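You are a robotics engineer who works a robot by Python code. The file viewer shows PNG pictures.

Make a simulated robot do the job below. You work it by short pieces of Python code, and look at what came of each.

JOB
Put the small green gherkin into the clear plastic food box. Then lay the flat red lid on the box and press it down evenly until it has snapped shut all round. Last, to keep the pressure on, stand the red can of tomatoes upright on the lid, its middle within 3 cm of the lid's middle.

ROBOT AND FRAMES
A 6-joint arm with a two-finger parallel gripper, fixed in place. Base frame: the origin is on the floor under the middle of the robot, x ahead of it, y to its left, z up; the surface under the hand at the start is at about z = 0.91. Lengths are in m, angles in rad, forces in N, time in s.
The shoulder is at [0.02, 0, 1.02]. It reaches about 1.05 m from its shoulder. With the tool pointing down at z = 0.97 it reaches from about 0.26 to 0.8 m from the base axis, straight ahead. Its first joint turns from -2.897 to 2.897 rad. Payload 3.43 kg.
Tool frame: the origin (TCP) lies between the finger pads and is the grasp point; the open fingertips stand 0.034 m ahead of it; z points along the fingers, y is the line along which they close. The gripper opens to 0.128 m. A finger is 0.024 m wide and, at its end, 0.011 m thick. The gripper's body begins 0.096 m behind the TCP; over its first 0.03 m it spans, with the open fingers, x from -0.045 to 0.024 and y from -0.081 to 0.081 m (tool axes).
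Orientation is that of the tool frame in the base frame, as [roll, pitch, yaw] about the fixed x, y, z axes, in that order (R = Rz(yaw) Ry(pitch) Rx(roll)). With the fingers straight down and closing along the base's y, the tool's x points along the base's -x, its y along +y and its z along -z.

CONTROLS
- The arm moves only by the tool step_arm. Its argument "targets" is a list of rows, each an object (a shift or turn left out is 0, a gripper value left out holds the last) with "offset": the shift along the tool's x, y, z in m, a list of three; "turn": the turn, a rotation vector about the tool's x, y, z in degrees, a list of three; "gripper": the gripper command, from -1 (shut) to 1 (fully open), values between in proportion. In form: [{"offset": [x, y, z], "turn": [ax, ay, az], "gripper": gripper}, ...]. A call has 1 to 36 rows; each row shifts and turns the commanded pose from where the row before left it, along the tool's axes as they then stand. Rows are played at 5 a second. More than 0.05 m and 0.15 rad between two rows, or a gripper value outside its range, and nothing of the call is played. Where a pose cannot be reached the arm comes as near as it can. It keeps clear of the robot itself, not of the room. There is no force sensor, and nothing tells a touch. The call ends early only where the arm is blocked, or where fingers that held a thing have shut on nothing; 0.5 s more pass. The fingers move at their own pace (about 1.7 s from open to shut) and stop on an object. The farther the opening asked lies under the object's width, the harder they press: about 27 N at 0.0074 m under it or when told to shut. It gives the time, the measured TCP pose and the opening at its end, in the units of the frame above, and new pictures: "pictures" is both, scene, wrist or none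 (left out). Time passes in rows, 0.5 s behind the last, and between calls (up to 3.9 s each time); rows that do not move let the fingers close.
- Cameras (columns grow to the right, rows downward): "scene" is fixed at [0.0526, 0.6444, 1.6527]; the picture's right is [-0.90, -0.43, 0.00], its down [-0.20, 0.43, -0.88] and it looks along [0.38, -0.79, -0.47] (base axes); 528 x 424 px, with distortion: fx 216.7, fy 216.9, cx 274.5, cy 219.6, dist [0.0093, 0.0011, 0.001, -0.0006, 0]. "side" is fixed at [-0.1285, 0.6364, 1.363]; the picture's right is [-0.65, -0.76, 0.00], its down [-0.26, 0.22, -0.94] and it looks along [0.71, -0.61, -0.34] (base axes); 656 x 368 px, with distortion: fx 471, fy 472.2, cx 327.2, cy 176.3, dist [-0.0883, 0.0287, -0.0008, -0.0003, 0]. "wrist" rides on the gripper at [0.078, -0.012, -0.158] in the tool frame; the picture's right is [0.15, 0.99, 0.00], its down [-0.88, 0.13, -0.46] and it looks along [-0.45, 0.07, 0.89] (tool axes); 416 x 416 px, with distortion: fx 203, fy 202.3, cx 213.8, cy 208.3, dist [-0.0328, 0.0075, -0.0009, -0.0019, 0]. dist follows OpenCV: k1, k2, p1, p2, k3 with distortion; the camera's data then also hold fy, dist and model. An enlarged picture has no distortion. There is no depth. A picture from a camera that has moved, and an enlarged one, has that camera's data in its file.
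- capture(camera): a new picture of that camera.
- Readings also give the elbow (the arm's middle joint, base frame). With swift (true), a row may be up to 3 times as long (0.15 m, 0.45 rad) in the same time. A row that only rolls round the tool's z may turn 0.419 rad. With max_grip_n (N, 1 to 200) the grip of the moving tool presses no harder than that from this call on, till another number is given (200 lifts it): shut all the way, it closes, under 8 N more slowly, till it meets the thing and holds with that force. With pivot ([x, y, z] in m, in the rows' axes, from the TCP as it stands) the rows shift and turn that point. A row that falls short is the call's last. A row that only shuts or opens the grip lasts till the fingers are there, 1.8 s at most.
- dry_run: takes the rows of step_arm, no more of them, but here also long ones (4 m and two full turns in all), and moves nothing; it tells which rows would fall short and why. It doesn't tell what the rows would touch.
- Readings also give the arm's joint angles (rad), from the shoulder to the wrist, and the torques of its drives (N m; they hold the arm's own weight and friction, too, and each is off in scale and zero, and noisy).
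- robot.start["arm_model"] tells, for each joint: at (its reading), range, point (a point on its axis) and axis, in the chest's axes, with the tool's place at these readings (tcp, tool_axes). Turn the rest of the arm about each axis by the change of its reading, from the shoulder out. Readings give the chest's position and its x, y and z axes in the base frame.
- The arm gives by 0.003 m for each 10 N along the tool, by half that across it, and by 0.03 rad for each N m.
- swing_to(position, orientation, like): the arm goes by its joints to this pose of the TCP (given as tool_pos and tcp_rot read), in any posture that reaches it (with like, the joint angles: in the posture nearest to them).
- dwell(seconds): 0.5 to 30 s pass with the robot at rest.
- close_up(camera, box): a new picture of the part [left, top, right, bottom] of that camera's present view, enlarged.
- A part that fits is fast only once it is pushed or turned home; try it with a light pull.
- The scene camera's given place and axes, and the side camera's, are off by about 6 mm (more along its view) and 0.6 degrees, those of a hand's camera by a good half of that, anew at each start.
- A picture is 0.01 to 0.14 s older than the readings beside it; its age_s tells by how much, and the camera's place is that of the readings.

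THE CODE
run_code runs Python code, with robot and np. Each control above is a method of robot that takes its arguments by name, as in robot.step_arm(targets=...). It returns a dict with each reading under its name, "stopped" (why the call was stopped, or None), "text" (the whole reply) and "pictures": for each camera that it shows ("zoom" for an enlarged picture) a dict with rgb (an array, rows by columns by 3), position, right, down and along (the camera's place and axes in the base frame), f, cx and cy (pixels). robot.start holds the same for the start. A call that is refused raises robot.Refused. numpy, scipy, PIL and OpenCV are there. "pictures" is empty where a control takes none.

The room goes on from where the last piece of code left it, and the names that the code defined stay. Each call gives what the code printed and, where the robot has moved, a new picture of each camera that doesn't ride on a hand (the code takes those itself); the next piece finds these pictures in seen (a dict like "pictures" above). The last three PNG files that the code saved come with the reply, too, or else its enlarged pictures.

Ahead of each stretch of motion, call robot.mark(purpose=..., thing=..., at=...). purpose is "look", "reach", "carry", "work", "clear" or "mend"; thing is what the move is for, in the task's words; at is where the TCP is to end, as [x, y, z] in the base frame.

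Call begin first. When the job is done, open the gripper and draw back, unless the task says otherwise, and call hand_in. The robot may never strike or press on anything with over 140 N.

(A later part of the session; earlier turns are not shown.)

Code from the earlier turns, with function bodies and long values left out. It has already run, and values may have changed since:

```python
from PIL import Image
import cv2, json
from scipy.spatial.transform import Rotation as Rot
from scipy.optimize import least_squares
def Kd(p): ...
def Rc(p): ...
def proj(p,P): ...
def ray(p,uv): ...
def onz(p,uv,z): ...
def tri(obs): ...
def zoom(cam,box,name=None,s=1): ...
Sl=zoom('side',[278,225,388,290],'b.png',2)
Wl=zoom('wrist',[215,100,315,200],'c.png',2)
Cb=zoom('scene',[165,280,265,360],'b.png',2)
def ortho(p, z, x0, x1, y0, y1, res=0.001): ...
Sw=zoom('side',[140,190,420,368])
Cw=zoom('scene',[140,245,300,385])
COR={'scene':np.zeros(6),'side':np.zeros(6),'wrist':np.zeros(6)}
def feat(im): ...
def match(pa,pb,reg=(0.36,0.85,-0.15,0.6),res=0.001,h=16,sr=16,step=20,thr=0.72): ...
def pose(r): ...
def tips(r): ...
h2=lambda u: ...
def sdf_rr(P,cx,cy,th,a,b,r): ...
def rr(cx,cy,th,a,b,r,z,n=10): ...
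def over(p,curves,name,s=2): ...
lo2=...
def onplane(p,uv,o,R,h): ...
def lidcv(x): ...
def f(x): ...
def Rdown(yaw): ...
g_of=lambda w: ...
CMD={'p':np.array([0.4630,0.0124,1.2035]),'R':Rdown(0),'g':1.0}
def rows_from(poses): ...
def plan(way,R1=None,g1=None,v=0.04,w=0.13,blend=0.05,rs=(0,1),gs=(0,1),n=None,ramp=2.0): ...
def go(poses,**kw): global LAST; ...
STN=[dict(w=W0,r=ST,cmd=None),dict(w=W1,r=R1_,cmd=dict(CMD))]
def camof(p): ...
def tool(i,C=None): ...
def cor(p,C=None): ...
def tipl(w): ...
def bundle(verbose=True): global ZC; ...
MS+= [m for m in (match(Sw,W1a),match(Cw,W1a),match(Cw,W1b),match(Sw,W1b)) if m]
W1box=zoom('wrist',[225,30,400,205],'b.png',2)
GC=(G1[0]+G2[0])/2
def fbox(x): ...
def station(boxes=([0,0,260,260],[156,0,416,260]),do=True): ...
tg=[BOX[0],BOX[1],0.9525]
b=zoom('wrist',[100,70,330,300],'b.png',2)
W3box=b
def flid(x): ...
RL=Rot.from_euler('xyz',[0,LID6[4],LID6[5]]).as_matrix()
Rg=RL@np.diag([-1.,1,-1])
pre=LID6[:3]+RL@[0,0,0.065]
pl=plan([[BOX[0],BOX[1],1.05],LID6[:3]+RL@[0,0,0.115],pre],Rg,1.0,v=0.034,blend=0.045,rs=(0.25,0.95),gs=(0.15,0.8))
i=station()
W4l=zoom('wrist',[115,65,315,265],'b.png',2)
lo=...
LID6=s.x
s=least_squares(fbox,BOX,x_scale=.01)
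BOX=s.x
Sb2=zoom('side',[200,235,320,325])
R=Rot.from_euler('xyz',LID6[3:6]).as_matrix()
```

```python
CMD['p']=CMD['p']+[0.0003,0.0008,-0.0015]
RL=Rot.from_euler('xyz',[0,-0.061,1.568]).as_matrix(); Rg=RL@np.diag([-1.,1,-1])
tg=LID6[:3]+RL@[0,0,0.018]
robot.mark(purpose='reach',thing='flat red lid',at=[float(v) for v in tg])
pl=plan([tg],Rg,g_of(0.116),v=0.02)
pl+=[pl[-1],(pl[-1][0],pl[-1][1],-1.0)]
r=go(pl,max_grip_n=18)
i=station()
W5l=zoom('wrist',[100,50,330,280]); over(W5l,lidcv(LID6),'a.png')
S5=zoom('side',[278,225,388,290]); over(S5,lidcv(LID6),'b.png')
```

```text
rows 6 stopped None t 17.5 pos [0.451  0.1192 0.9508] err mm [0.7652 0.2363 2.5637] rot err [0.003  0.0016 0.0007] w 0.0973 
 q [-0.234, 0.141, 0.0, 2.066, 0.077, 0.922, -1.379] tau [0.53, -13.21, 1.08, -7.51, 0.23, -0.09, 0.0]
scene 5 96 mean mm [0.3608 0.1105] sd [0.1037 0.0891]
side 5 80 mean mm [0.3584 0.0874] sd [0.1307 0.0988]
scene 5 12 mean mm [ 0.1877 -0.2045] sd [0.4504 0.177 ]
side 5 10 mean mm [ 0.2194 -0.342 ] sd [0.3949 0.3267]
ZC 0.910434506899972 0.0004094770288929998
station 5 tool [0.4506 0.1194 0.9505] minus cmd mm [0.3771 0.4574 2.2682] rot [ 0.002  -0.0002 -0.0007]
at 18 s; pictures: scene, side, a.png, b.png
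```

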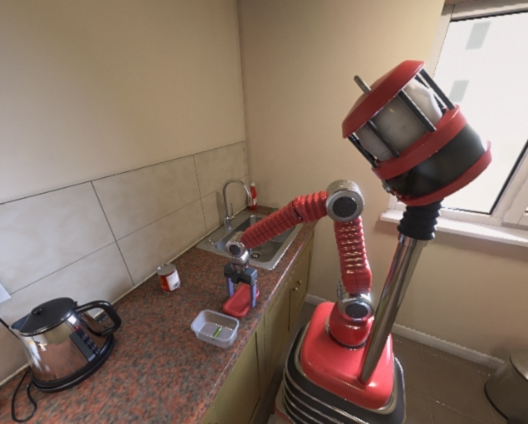

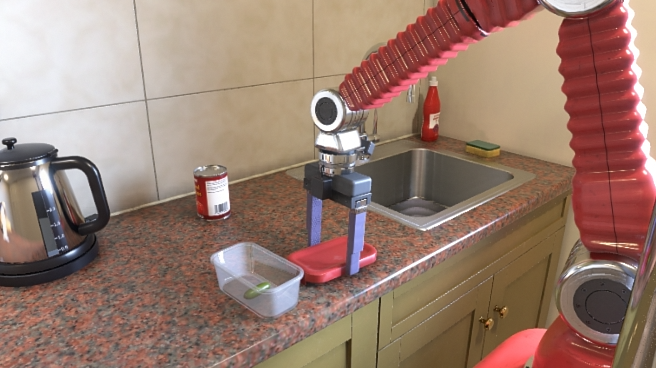

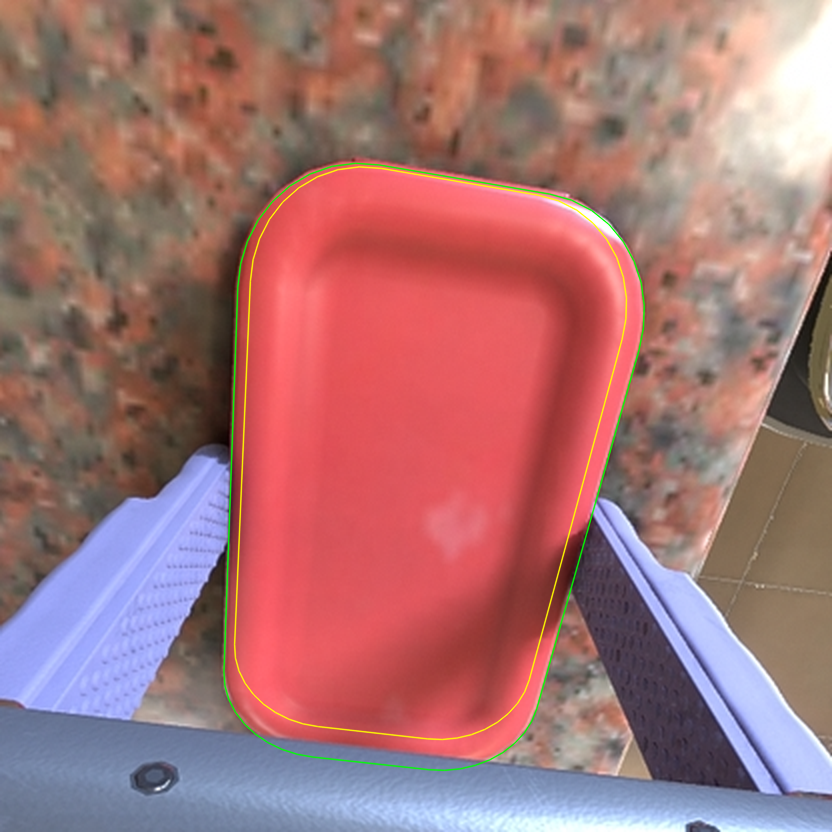

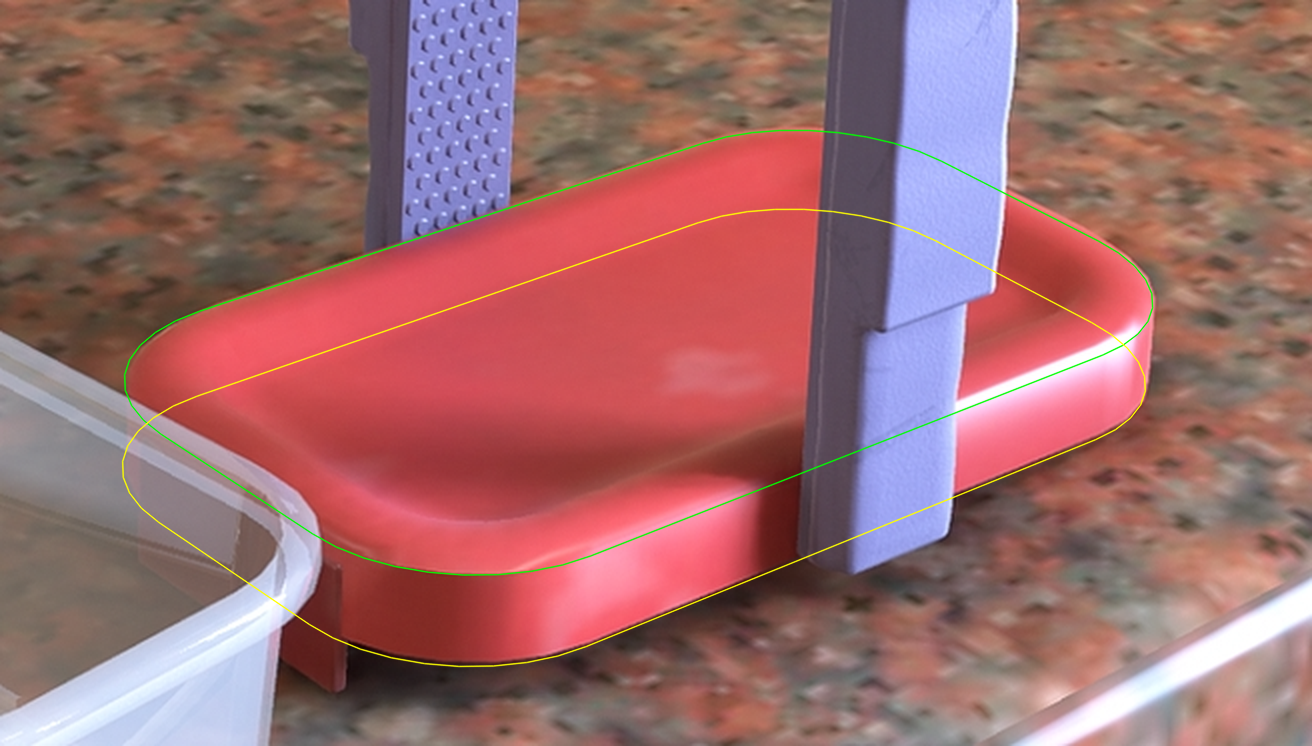

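```python
CMD['p']=CMD['p']+[0,0,0.0013]
t5,R5=tool(5); RLm=Rot.from_euler('xyz',LID6[3:6]).as_matrix()
LT=R5.T@(LID6[:3]-t5); LR=R5.T@RLm; print(LT,LR)
Rb=Rot.from_euler('z',BOX[2]).as_matrix()
Rt=Rb@LR.T
hov=np.array([BOX[0],BOX[1],BOX[6]+0.032])-Rt@LT
p0=CMD['p']
pl=plan([[p0[0],p0[1],1.065],[hov[0],hov[1],1.065],hov],Rt,v=0.03,w=0.14,blend=[0.05,0.035],rs=(0.2,0.92))
print(np.array([q[0] for q in pl]))
robot.mark(purpose='carry',thing='flat red lid',at=[float(hov[0]),float(hov[1]),0.996])
r=go(pl)
i=station()
t6,R6=tool(i); x=np.r_[t6+R6@LT,Rot.from_matrix(R6@LR).as_euler('xyz'),LID6[6:]]; print(x,BOX)
bc=[rr(*BOX[:7])]
W6l=zoom('wrist',[100,50,330,280]); over(W6l,lidcv(x)+bc,'a.png')
S6=zoom('side',[195,215,325,305]); over(S6,lidcv(x)+bc,'b.png')
C6=zoom('scene',[170,290,258,360]); over(C6,lidcv(x)+bc,'c.png')
```

```text
[0.0006 0.0004 0.0202] [[-1.      0.0016 -0.0014]
 [ 0.0016  1.      0.0044]
 [ 0.0014  0.0044 -1.    ]]
[[0.4502 0.119  0.9561]
 [0.4502 0.119  0.9722]
 [0.4502 0.119  0.991 ]
 [0.4502 0.119  1.0099]
 [0.4503 0.1201 1.0287]
 [0.4504 0.1265 1.0462]
 [0.4508 0.1402 1.0589]
 [0.4512 0.1581 1.0643]
 [0.4517 0.177  1.065 ]
 [0.4522 0.1958 1.065 ]
 [0.4527 0.2146 1.065 ]
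 [0.4531 0.2335 1.065 ]
 [0.4536 0.2523 1.0649]
 [0.4541 0.2702 1.0596]
 [0.4544 0.2811 1.0447]
 [0.4544 0.2832 1.0289]
 [0.4544 0.2832 1.0223]]
rows 17 stopped stopped in row 8: the held thing left the tool; the commanded pose is now the measured one t 19.7 pos [0.4504 0.1538 1.0624] err mm [  -4.0104 -129.3512   40.1229] rot err [ 0.0302 -0.0307  0.9648] w 0.0811 
 q [-0.323, 0.052, 0.0, 1.873, 0.038, 1.194, -0.75] tau [0.71, -12.53, 1.03, -8.81, -0.01, -0.06, 0.04]
time: 19.7
tool_pos: [0.4504, 0.1538, 1.0624]
tcp_rot: [3.129, 0.042, -2.082]
gripper_width: 0.0811
joint angles: [-0.323, 0.052, 0.0, 1.873, 0.038, 1.194, -0.75]
joint torques: [0.71, -12.53, 1.03, -8.81, -0.01, -0.06, 0.04]
elbow: [0.0823, 0.0162, 1.4142]
joints allow a turn about the tool's z of: [3.665, -2.269]
chest position: [-0.0001, -0.0004, 1.0186]
chest axes: [[1.0, 0.0, -0.0002], [0.0, 1.0, -0.0001], [0.0002, 0.0001, 1.0]]
stopped in row 8: the held thing left the tool; the commanded pose is now the measured one
Traceback (most recent call last):
  File "code16", line 8, in station
    m=match(ref,z,sr=8,step=14)
  File "code5", line 20, in match
    qa,qb=cor(pa),cor(pb)
                  ~~~^^^^
  File "code13", line 18, in cor
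    if 'k' not in p: p['k']=camof(p)
                            ~~~~~^^^
  File "code13", line 8, in camof
    raise Exception('unknown station')
Exception: unknown station
at 20 s; pictures: scene, side, 064_zoom.png, 065_zoom.png
```

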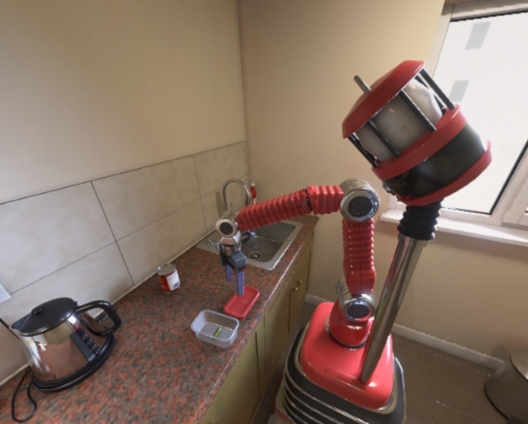

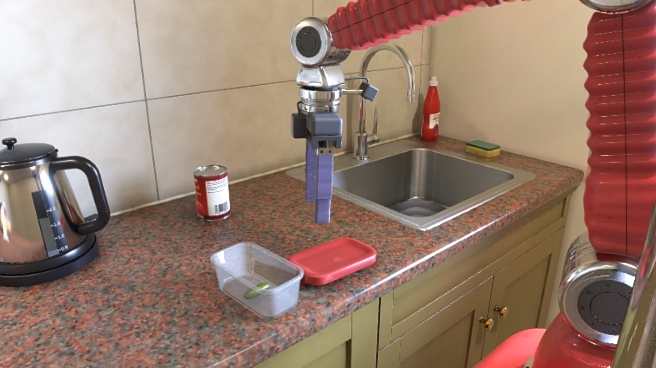

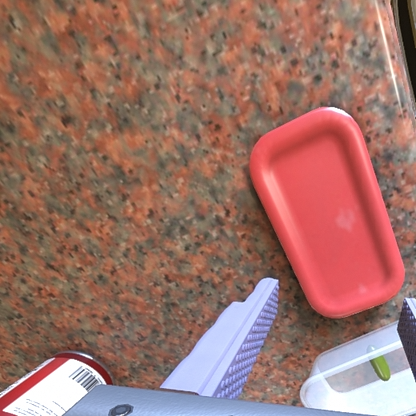

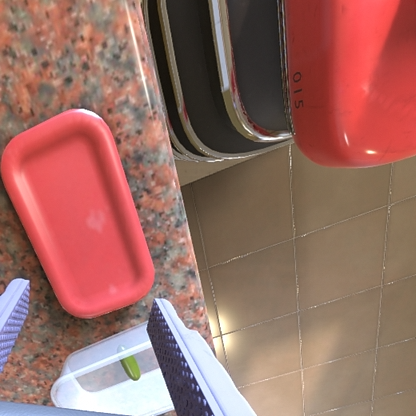

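```python
STN.pop(); COR.pop(6,None)
w1=robot.capture(camera='wrist'); w2=robot.capture(camera='wrist')
print(w1['text'],w1.keys(),w1['pictures']['wrist']['position'],w2['pictures']['wrist']['position'])
S6=zoom('side',[278,225,388,290]); over(S6,lidcv(LID6),'a.png')
C6=zoom('scene',[185,275,273,350]); over(C6,lidcv(LID6)+[rr(*BOX[:7])],'b.png')
W6=zoom('wrist',[130,45,330,245],'c.png',2)
print(W6['position'])
```

```text
taken dict_keys(['stopped', 'text', 'taken', 'pictures']) [0.422  0.0739 1.2162] [0.422  0.0739 1.2162]
[0.4221 0.074  1.2162]
at 22 s; pictures: a.png, b.png, c.png
```

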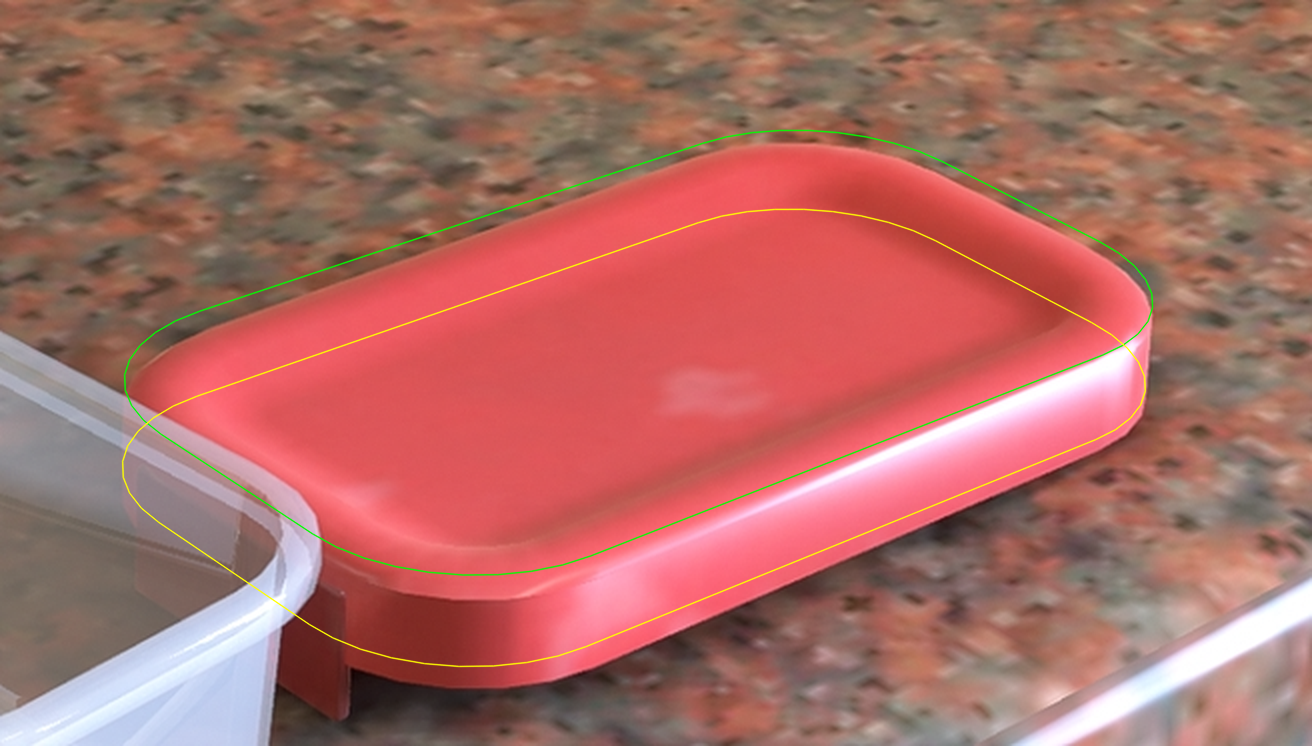

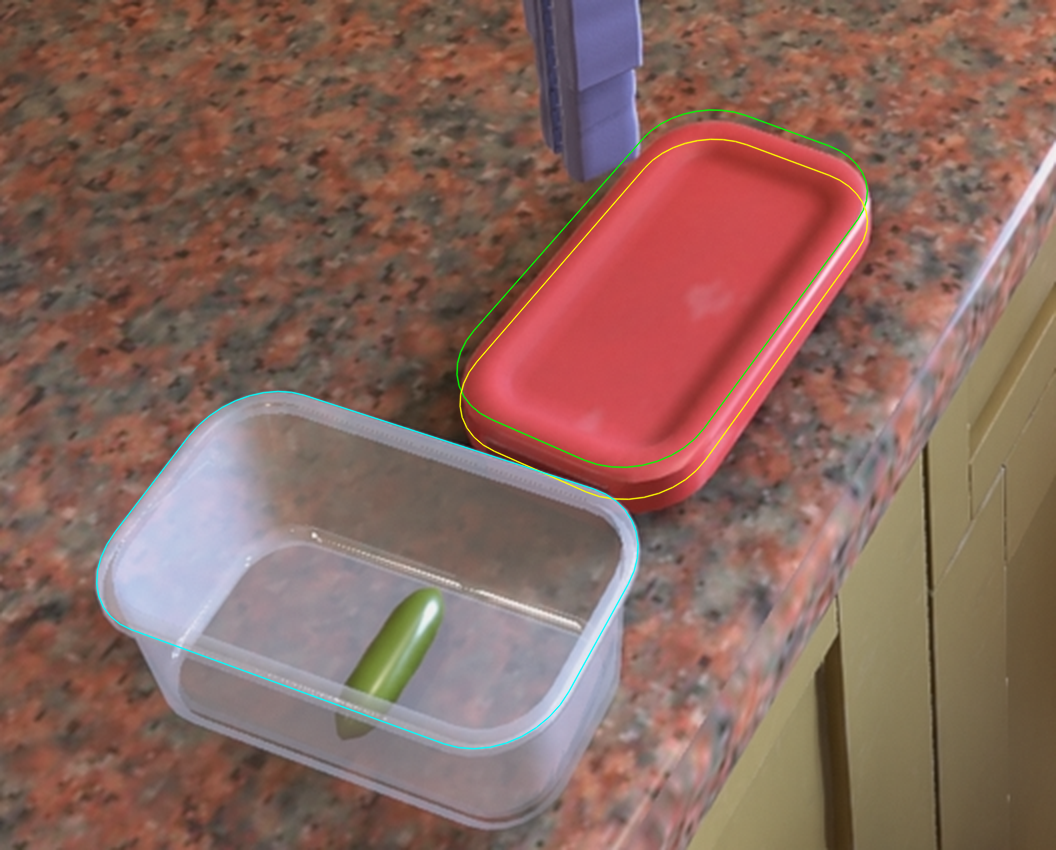

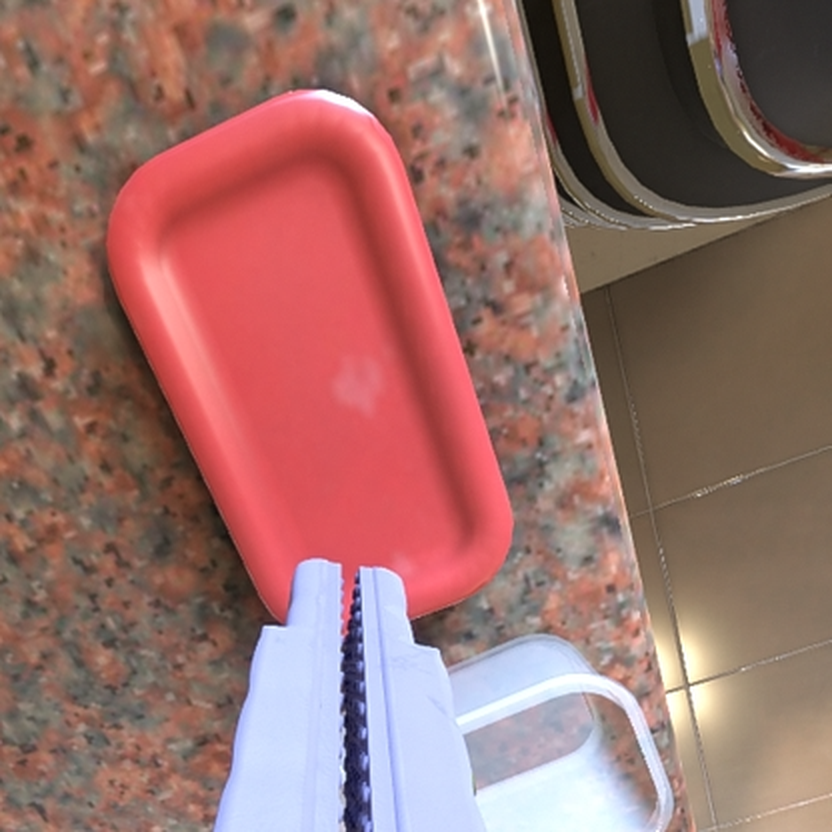

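```python
def camof(p):
    if np.allclose(p['position'],[0.0526,0.6444,1.6527],atol=1e-3): return 'scene'
    if np.allclose(p['position'],[-0.1285,0.6364,1.363],atol=1e-3): return 'side'
    d=[np.linalg.norm(p['position']-s['w']['position'])-1e-9*i for i,s in enumerate(STN)]
    assert min(d)<5e-4
    return int(np.argmin(d))
p,R=pose(LAST); CMD.update(p=p,R=R,g=-1.0)
i=station()
from scipy.ndimage import map_coordinates
from scipy.spatial import ConvexHull
def hull(p,x):
    u=proj(cor(p),np.vstack(lidcv(x))); return u[ConvexHull(u).vertices]
def hull_d(p,x,pts):
    u=proj(cor(p),np.vstack(lidcv(x))); E=ConvexHull(u).equations
    return (pts@E[:,:2].T+E[:,2]).max(1)/p['f']*np.linalg.norm(x[:3]-p['position'])*1e3
def lidmask(p):
    a=cv2.GaussianBlur(p['rgb'].astype('f4'),(0,0),0.7); R_,G_,B_=a[...,0],a[...,1],a[...,2]
    m=((R_-G_)>0.30*R_)&((B_-G_)>-0.045*R_)&(R_>70)&(R_>B_)
    m=cv2.morphologyEx(m.astype('u1'),cv2.MORPH_OPEN,cv2.getStructuringElement(cv2.MORPH_ELLIPSE,(11,11)))
    n,l,st,_=cv2.connectedComponentsWithStats(m)
    return np.isin(l,[k for k in range(1,n) if st[k,4]>1500]).astype('u1')
def lidedge(p):
    m=lidmask(p); cs,_=cv2.findContours(m,cv2.RETR_EXTERNAL,cv2.CHAIN_APPROX_NONE)
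    return np.vstack([c[::3,0] for c in cs]).astype(float)
def fitlid(pics,x0,gates=(8,3,1.5)):
    E=[lidedge(p) for p in pics]; x=x0.copy()
    for g in gates:
        Es=[e[abs(hull_d(p,x,e))<g] for p,e in zip(pics,E)]
        s=least_squares(lambda y:np.concatenate([hull_d(p,np.r_[y[:6],x0[6:]],e)+y[6] for p,e in zip(pics,Es)]),np.r_[x[:6],0.2],x_scale=[.001]*3+[.01]*3+[1],loss='cauchy',f_scale=0.5)
        x[:6]=s.x[:6]
    print('lid',x[:6],'n',[len(e) for e in Es],'med',np.median(abs(s.fun)),'off',s.x[6]); return x
L0=fitlid([Sl,Cb,Wl,W4l],LID6)
L5=fitlid([S5,W5l],LID6)
L6=fitlid([S6,C6,W6],LID6)
over(S6,lidcv(L6),'a.png');over(W6,lidcv(L6),'b.png')
Image.fromarray(np.hstack([lidmask(S6)[:373]*255,lidmask(C6)[:373]*255,lidmask(W6)[:373]*255])).save('c.png')
```

```text
scene 6 329 mean mm [ 0.1967 -0.0727] sd [0.5032 0.6131]
side 6 273 mean mm [ 0.2328 -0.1652] sd [0.4214 0.4184]
scene 6 14 mean mm [-0.6607 -0.2647] sd [0.4504 0.3418]
side 6 12 mean mm [-0.7906 -0.4677] sd [0.3811 0.3102]
ZC 0.9105355501166492 0.0003946128481368574
station 6 tool [0.4512 0.1543 1.0616] minus cmd mm [ 0.7752  0.5378 -0.8366] rot [-0.0013  0.0016 -0.0011]
lid [ 0.45    0.1194  0.9297  0.0125 -0.0588  1.5689] n [317, 118, 295, 257] med 0.27194598362616795 off -0.14178187034341064
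lid [ 0.4505  0.1191  0.9297  0.0118 -0.0589  1.5653] n [252, 225] med 0.23690608889374318 off -0.08946957098488997
lid [ 0.4451  0.124   0.9301  0.0081 -0.0572  1.5872] n [313, 133, 193] med 0.25683564823342775 off 0.11009179082366338
at 22 s; pictures: a.png, b.png, c.png
```

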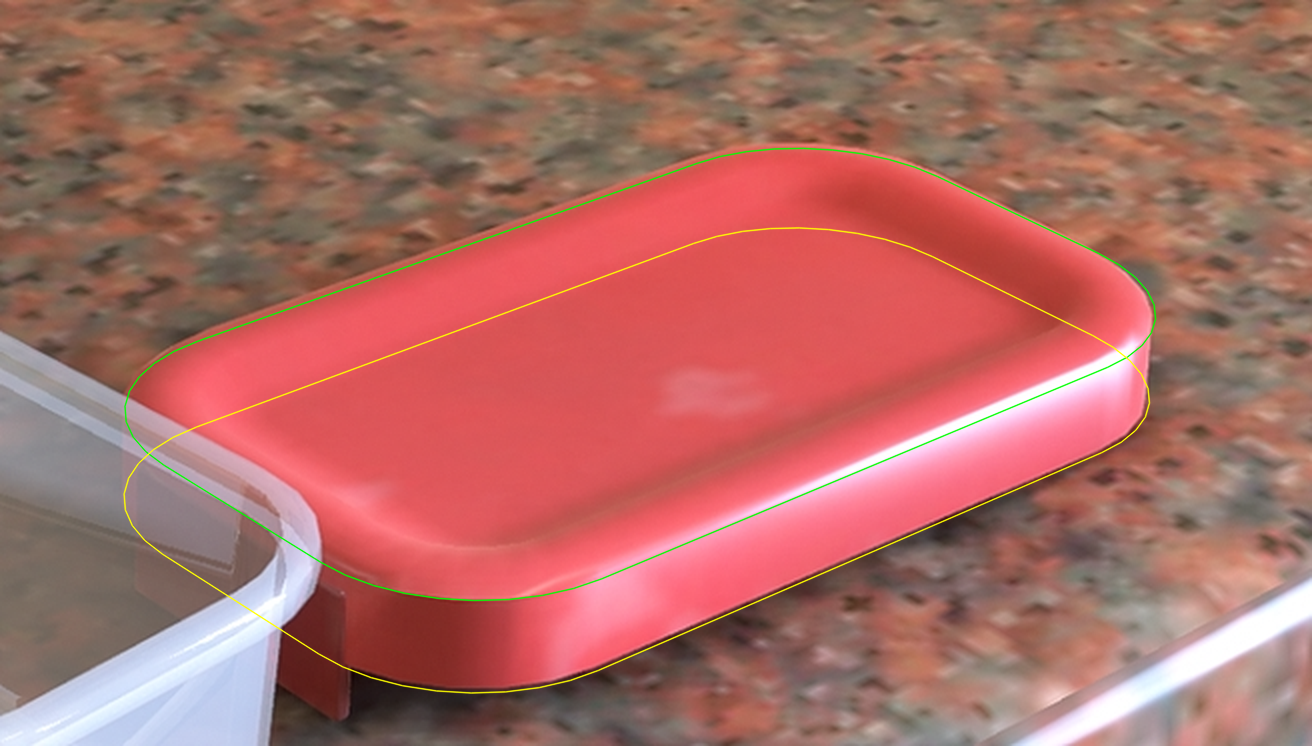

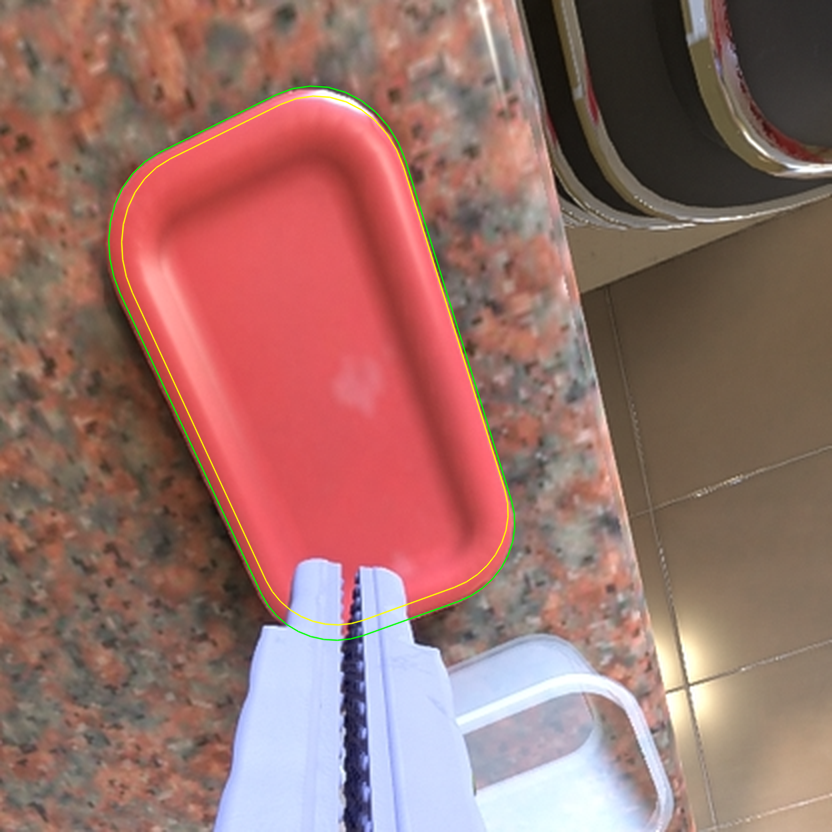

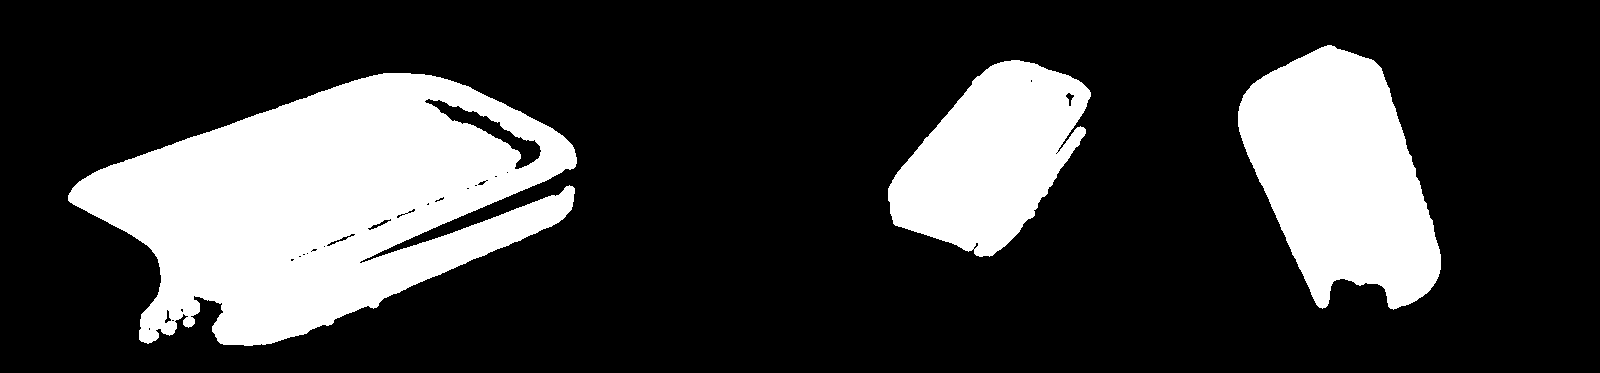

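```python
t6,R6=tool(6); CMD.update(p=(t6+pose(LAST)[0])/2,R=R6)
Lc=LID6[:3]+(L6[:3]-L0[:3]); Lc[2]=0.9303
RL=Rot.from_euler('xyz',[0,-0.060,1.587]).as_matrix(); Rg=RL@np.diag([-1.,1,-1])
tg=Lc+RL@[0,0,0.0162]
robot.mark(purpose='mend',thing='flat red lid',at=[float(v) for v in tg])
pl=plan([Lc+RL@[0,0,0.075],tg],Rg,1.0,n=17,blend=0.04,rs=(0,0.6),gs=(0,0.001))
print(np.array([q[0] for q in pl])[:,2])
r=go(pl,max_grip_n=200)
i=station()
S7=zoom('side',[278,225,388,290],'a.png',2)
W7=zoom('wrist',[100,50,330,280],'b.png',2)
```

```text
[1.0596 1.0538 1.047  1.0401 1.0332 1.0261 1.0188 1.0112 1.0036 0.9958
 0.9879 0.9799 0.9719 0.964  0.956  0.9493 0.9465]
rows 17 stopped None t 25.9 pos [0.4459 0.1241 0.9467] err mm [0.5698 0.4359 0.2292] rot err [ 0.     -0.0006 -0.0024] w 0.1277 
 q [-0.25, 0.14, 0.0, 2.079, 0.073, 0.911, -1.379] tau [0.7, -13.94, 1.02, -7.05, 0.12, -0.13, 0.02]
scene 7 70 mean mm [-0.791  -0.6631] sd [0.237  0.3452]
side 7 60 mean mm [-0.819  -0.6867] sd [0.2359 0.2797]
scene 7 6 mean mm [ 0.1715 -0.1834] sd [0.1481 0.2415]
side 7 7 mean mm [ 0.2026 -0.2856] sd [0.1472 0.3688]
ZC 0.9104316563536541 0.00037409786216881485
station 7 tool [0.446  0.1245 0.9476] minus cmd mm [0.6204 0.8487 1.1242] rot [-0.001  -0.0014 -0.0029]
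at 26 s; pictures: scene, side, a.png, b.png
```

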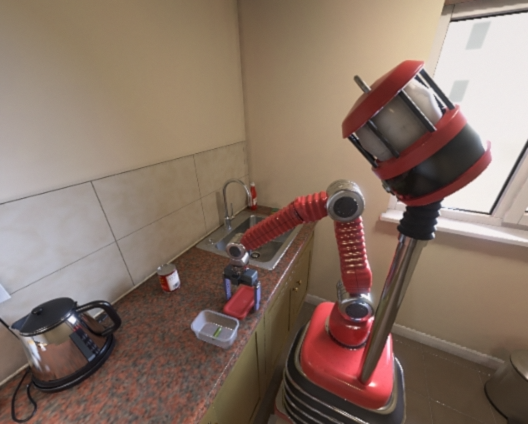

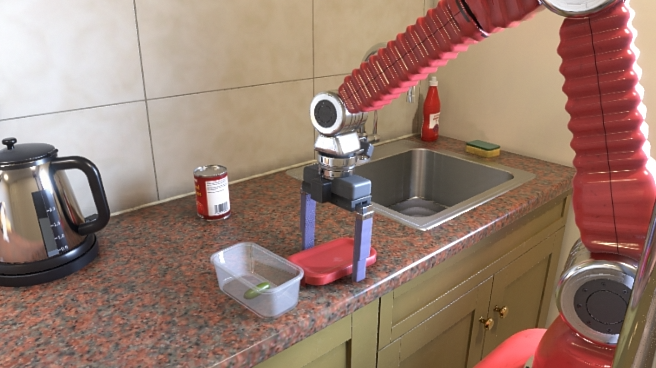

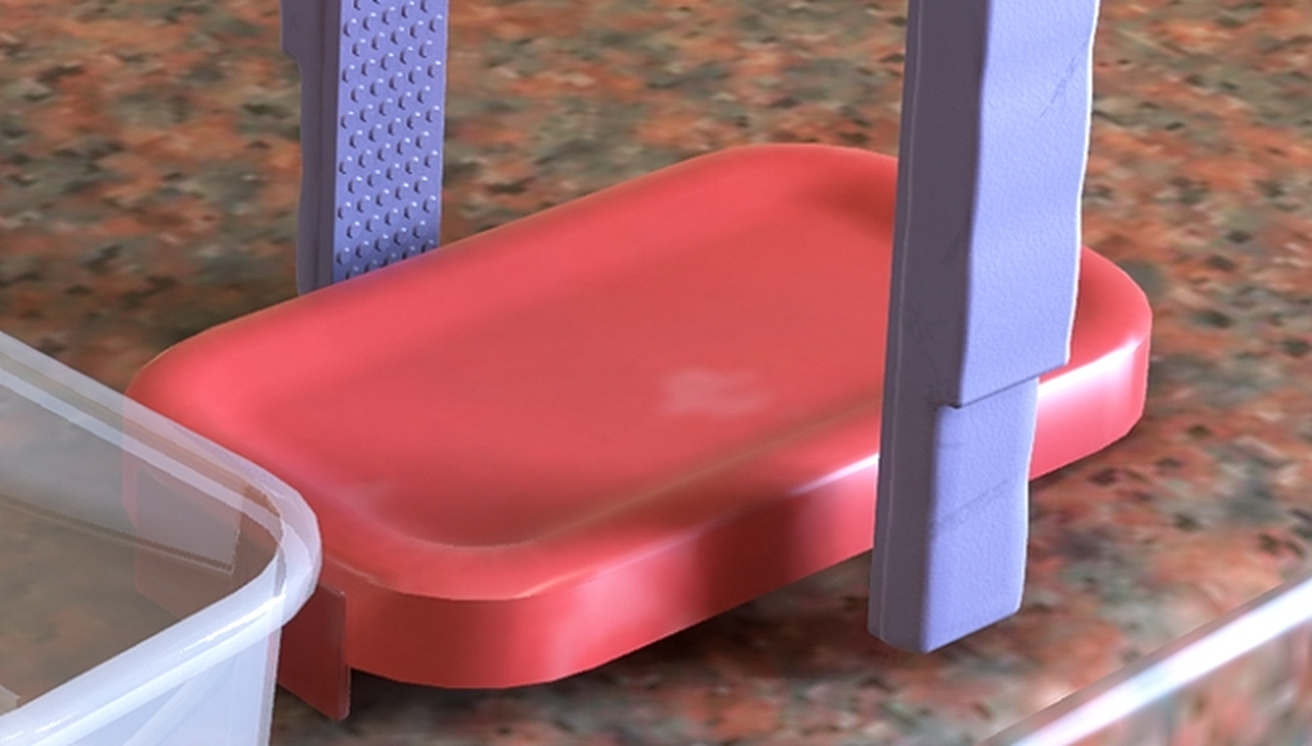

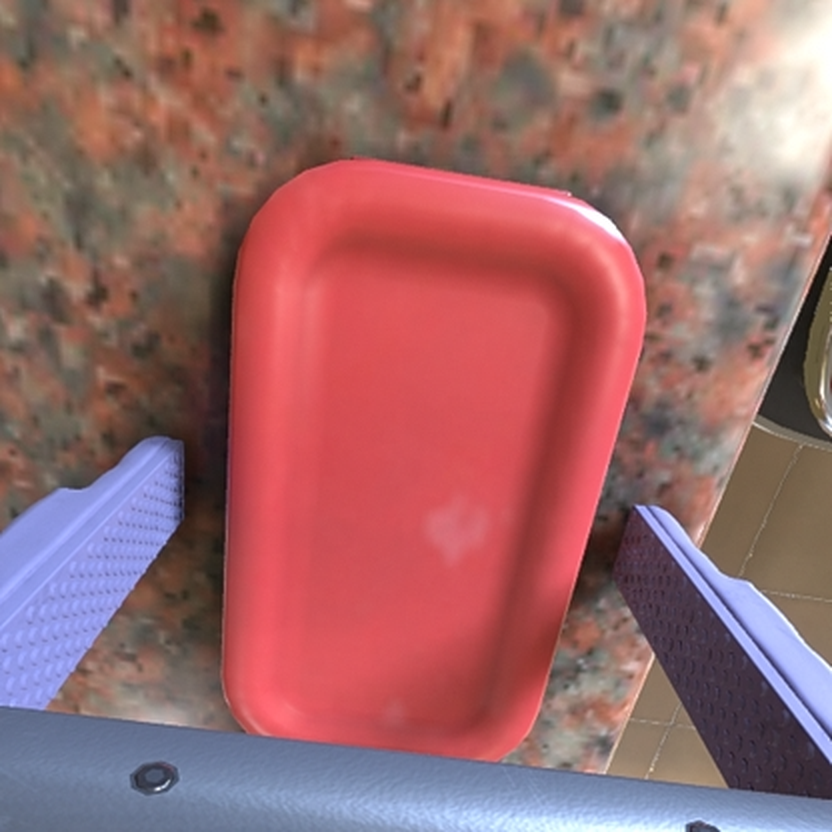

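```python
CMD['p']=CMD['p']+[0.0005,0.0006,0.0008]
q=CMD['p']+[-0.0004,0,-0.001]
r=go([(q,CMD['R'],g_of(0.116)),(q,CMD['R'],-1.0)])
i=station()
S8=zoom('side',[278,225,388,290],'a.png',2)
W8=zoom('wrist',[100,50,330,280],'b.png',2)
L8=fitlid([S8,W8],L6)
```

```text
rows 2 stopped None t 27.6 pos [0.446  0.1238 0.946 ] err mm [ 0.5698 -0.4641 -0.2708] rot err [ 0.     -0.0006 -0.0024] w 0.097 
 q [-0.25, 0.141, 0.0, 2.08, 0.073, 0.908, -1.381] tau [0.89, -13.95, 1.04, -6.99, 0.16, -0.1, 0.05]
scene 8 88 mean mm [ 0.1868 -0.2349] sd [0.09   0.1217]
side 8 65 mean mm [ 0.1822 -0.235 ] sd [0.093  0.1026]
scene 8 6 mean mm [ 0.0952 -0.4361] sd [0.0995 0.2478]
side 8 7 mean mm [ 0.1277 -0.4848] sd [0.0847 0.2775]
ZC 0.9104991898534316 0.00035785561108678347
station 8 tool [0.4459 0.1242 0.9459] minus cmd mm [ 0.4433 -0.0381 -0.412 ] rot [-0.0006 -0.0012 -0.0033]
lid [ 0.4457  0.1241  0.9298  0.0103 -0.0588  1.5839] n [257, 219] med 0.25973974863746224 off -0.014307639708538876
at 28 s; pictures: scene, side, a.png, b.png
```

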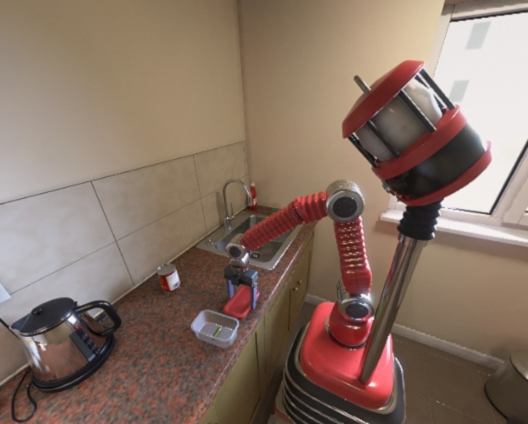

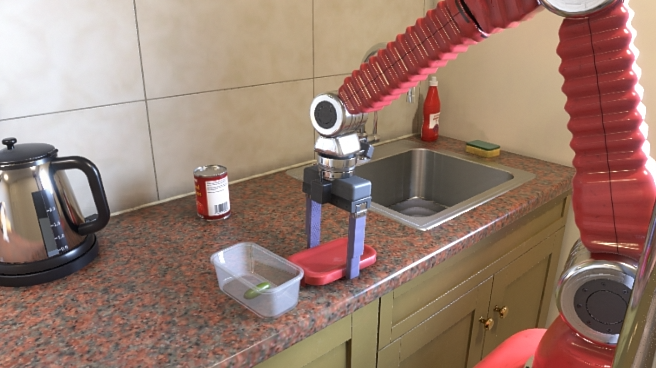

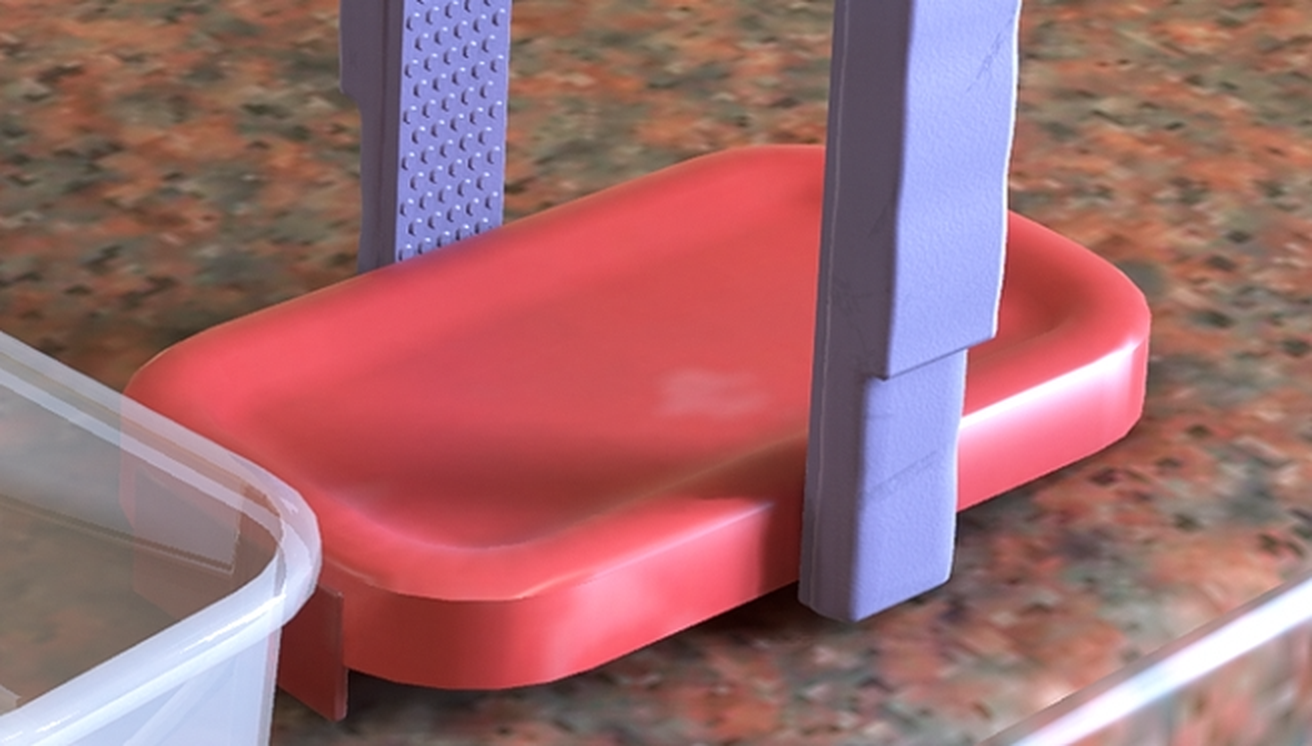

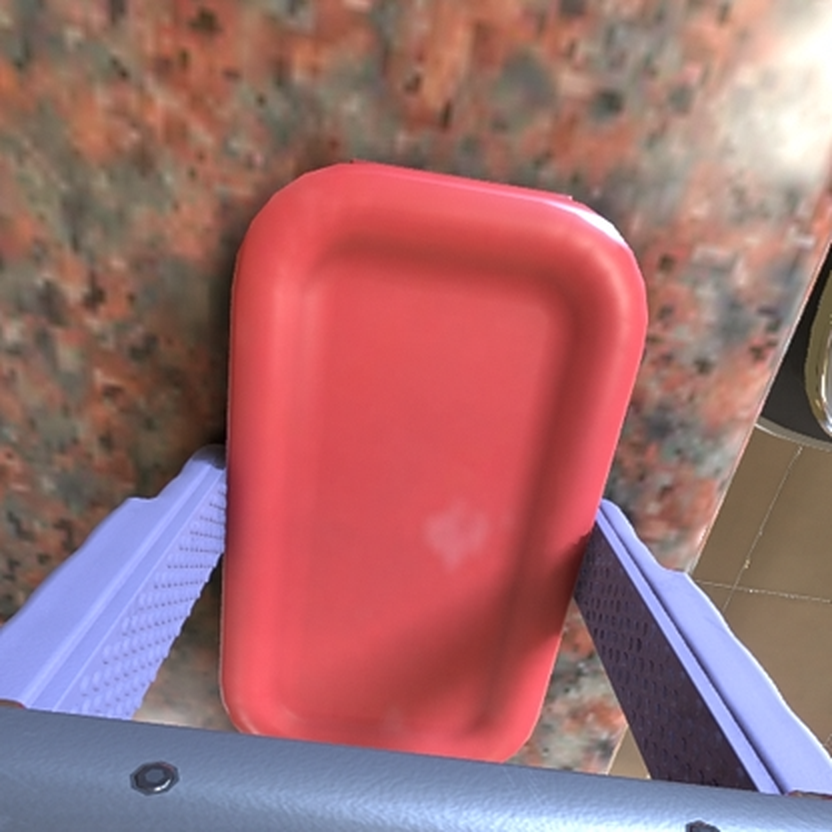

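```python
t8,R8=tool(8)
def inhand(x,i):
    t,R=tool(i); return R.T@(x[:3]-t),R.T@Rot.from_euler('xyz',x[3:6]).as_matrix()
def fromhand(LT,LR,i):
    t,R=tool(i); return np.r_[t+R@LT,Rot.from_matrix(R@LR).as_euler('xyz'),LID6[6:]]
LT,LR=inhand(L8,8); print(LT,LR)
robot.mark(purpose='carry',thing='flat red lid',at=[float(BOX[0]),float(BOX[1]),0.992])
r=go(plan([CMD['p']+[0,0,0.045]],v=0.012))
i=station()
S9=zoom('side',[272,200,392,280],'a.png',2)
W9=zoom('wrist',[100,50,330,280],'b.png',2)
C9=zoom('scene',[195,265,283,335],'c.png',2)
L9=fitlid([S9,W9,C9],fromhand(LT,LR,i)); print(inhand(L9,i))
```

```text
[0.001  0.0002 0.0161] [[-1.      0.0001 -0.0006]
 [ 0.0001  0.9999 -0.0115]
 [ 0.0006 -0.0115 -0.9999]]
rows 6 stopped None t 29.3 pos [0.4458 0.1227 0.991 ] err mm [ 0.3698 -1.5641 -0.2708] rot err [ 0.     -0.0006 -0.0024] w 0.097 
 q [-0.25, 0.084, 0.0, 2.023, 0.068, 1.023, -1.368] tau [0.45, -12.92, 0.94, -8.27, 0.04, 0.02, 0.06]
scene 9 165 mean mm [ 0.0941 -1.7224] sd [0.1883 0.19  ]
side 9 139 mean mm [ 0.0756 -1.7083] sd [0.1996 0.1886]
scene 9 17 mean mm [ 0.6849 -1.5304] sd [0.3046 0.1931]
side 9 16 mean mm [ 0.7813 -1.5162] sd [0.2913 0.1564]
ZC 0.9104023265206532 0.00034715243091899817
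station 9 tool [0.4454 0.1242 0.9916] minus cmd mm [-0.0666 -0.018   0.3057] rot [-0.0004 -0.0004 -0.0031]
lid [ 0.4448  0.1239  0.9757  0.0028 -0.0612  1.5879] n [218, 209, 104] med 0.3295260003802789 off 0.3363647045182607
(array([0.0013, 0.0006, 0.0158]), array([[-1.    ,  0.004 ,  0.0016],
       [ 0.004 ,  1.    , -0.0035],
       [-0.0016, -0.0035, -1.    ]]))
at 29 s; pictures: scene, side, a.png, b.png, c.png
```

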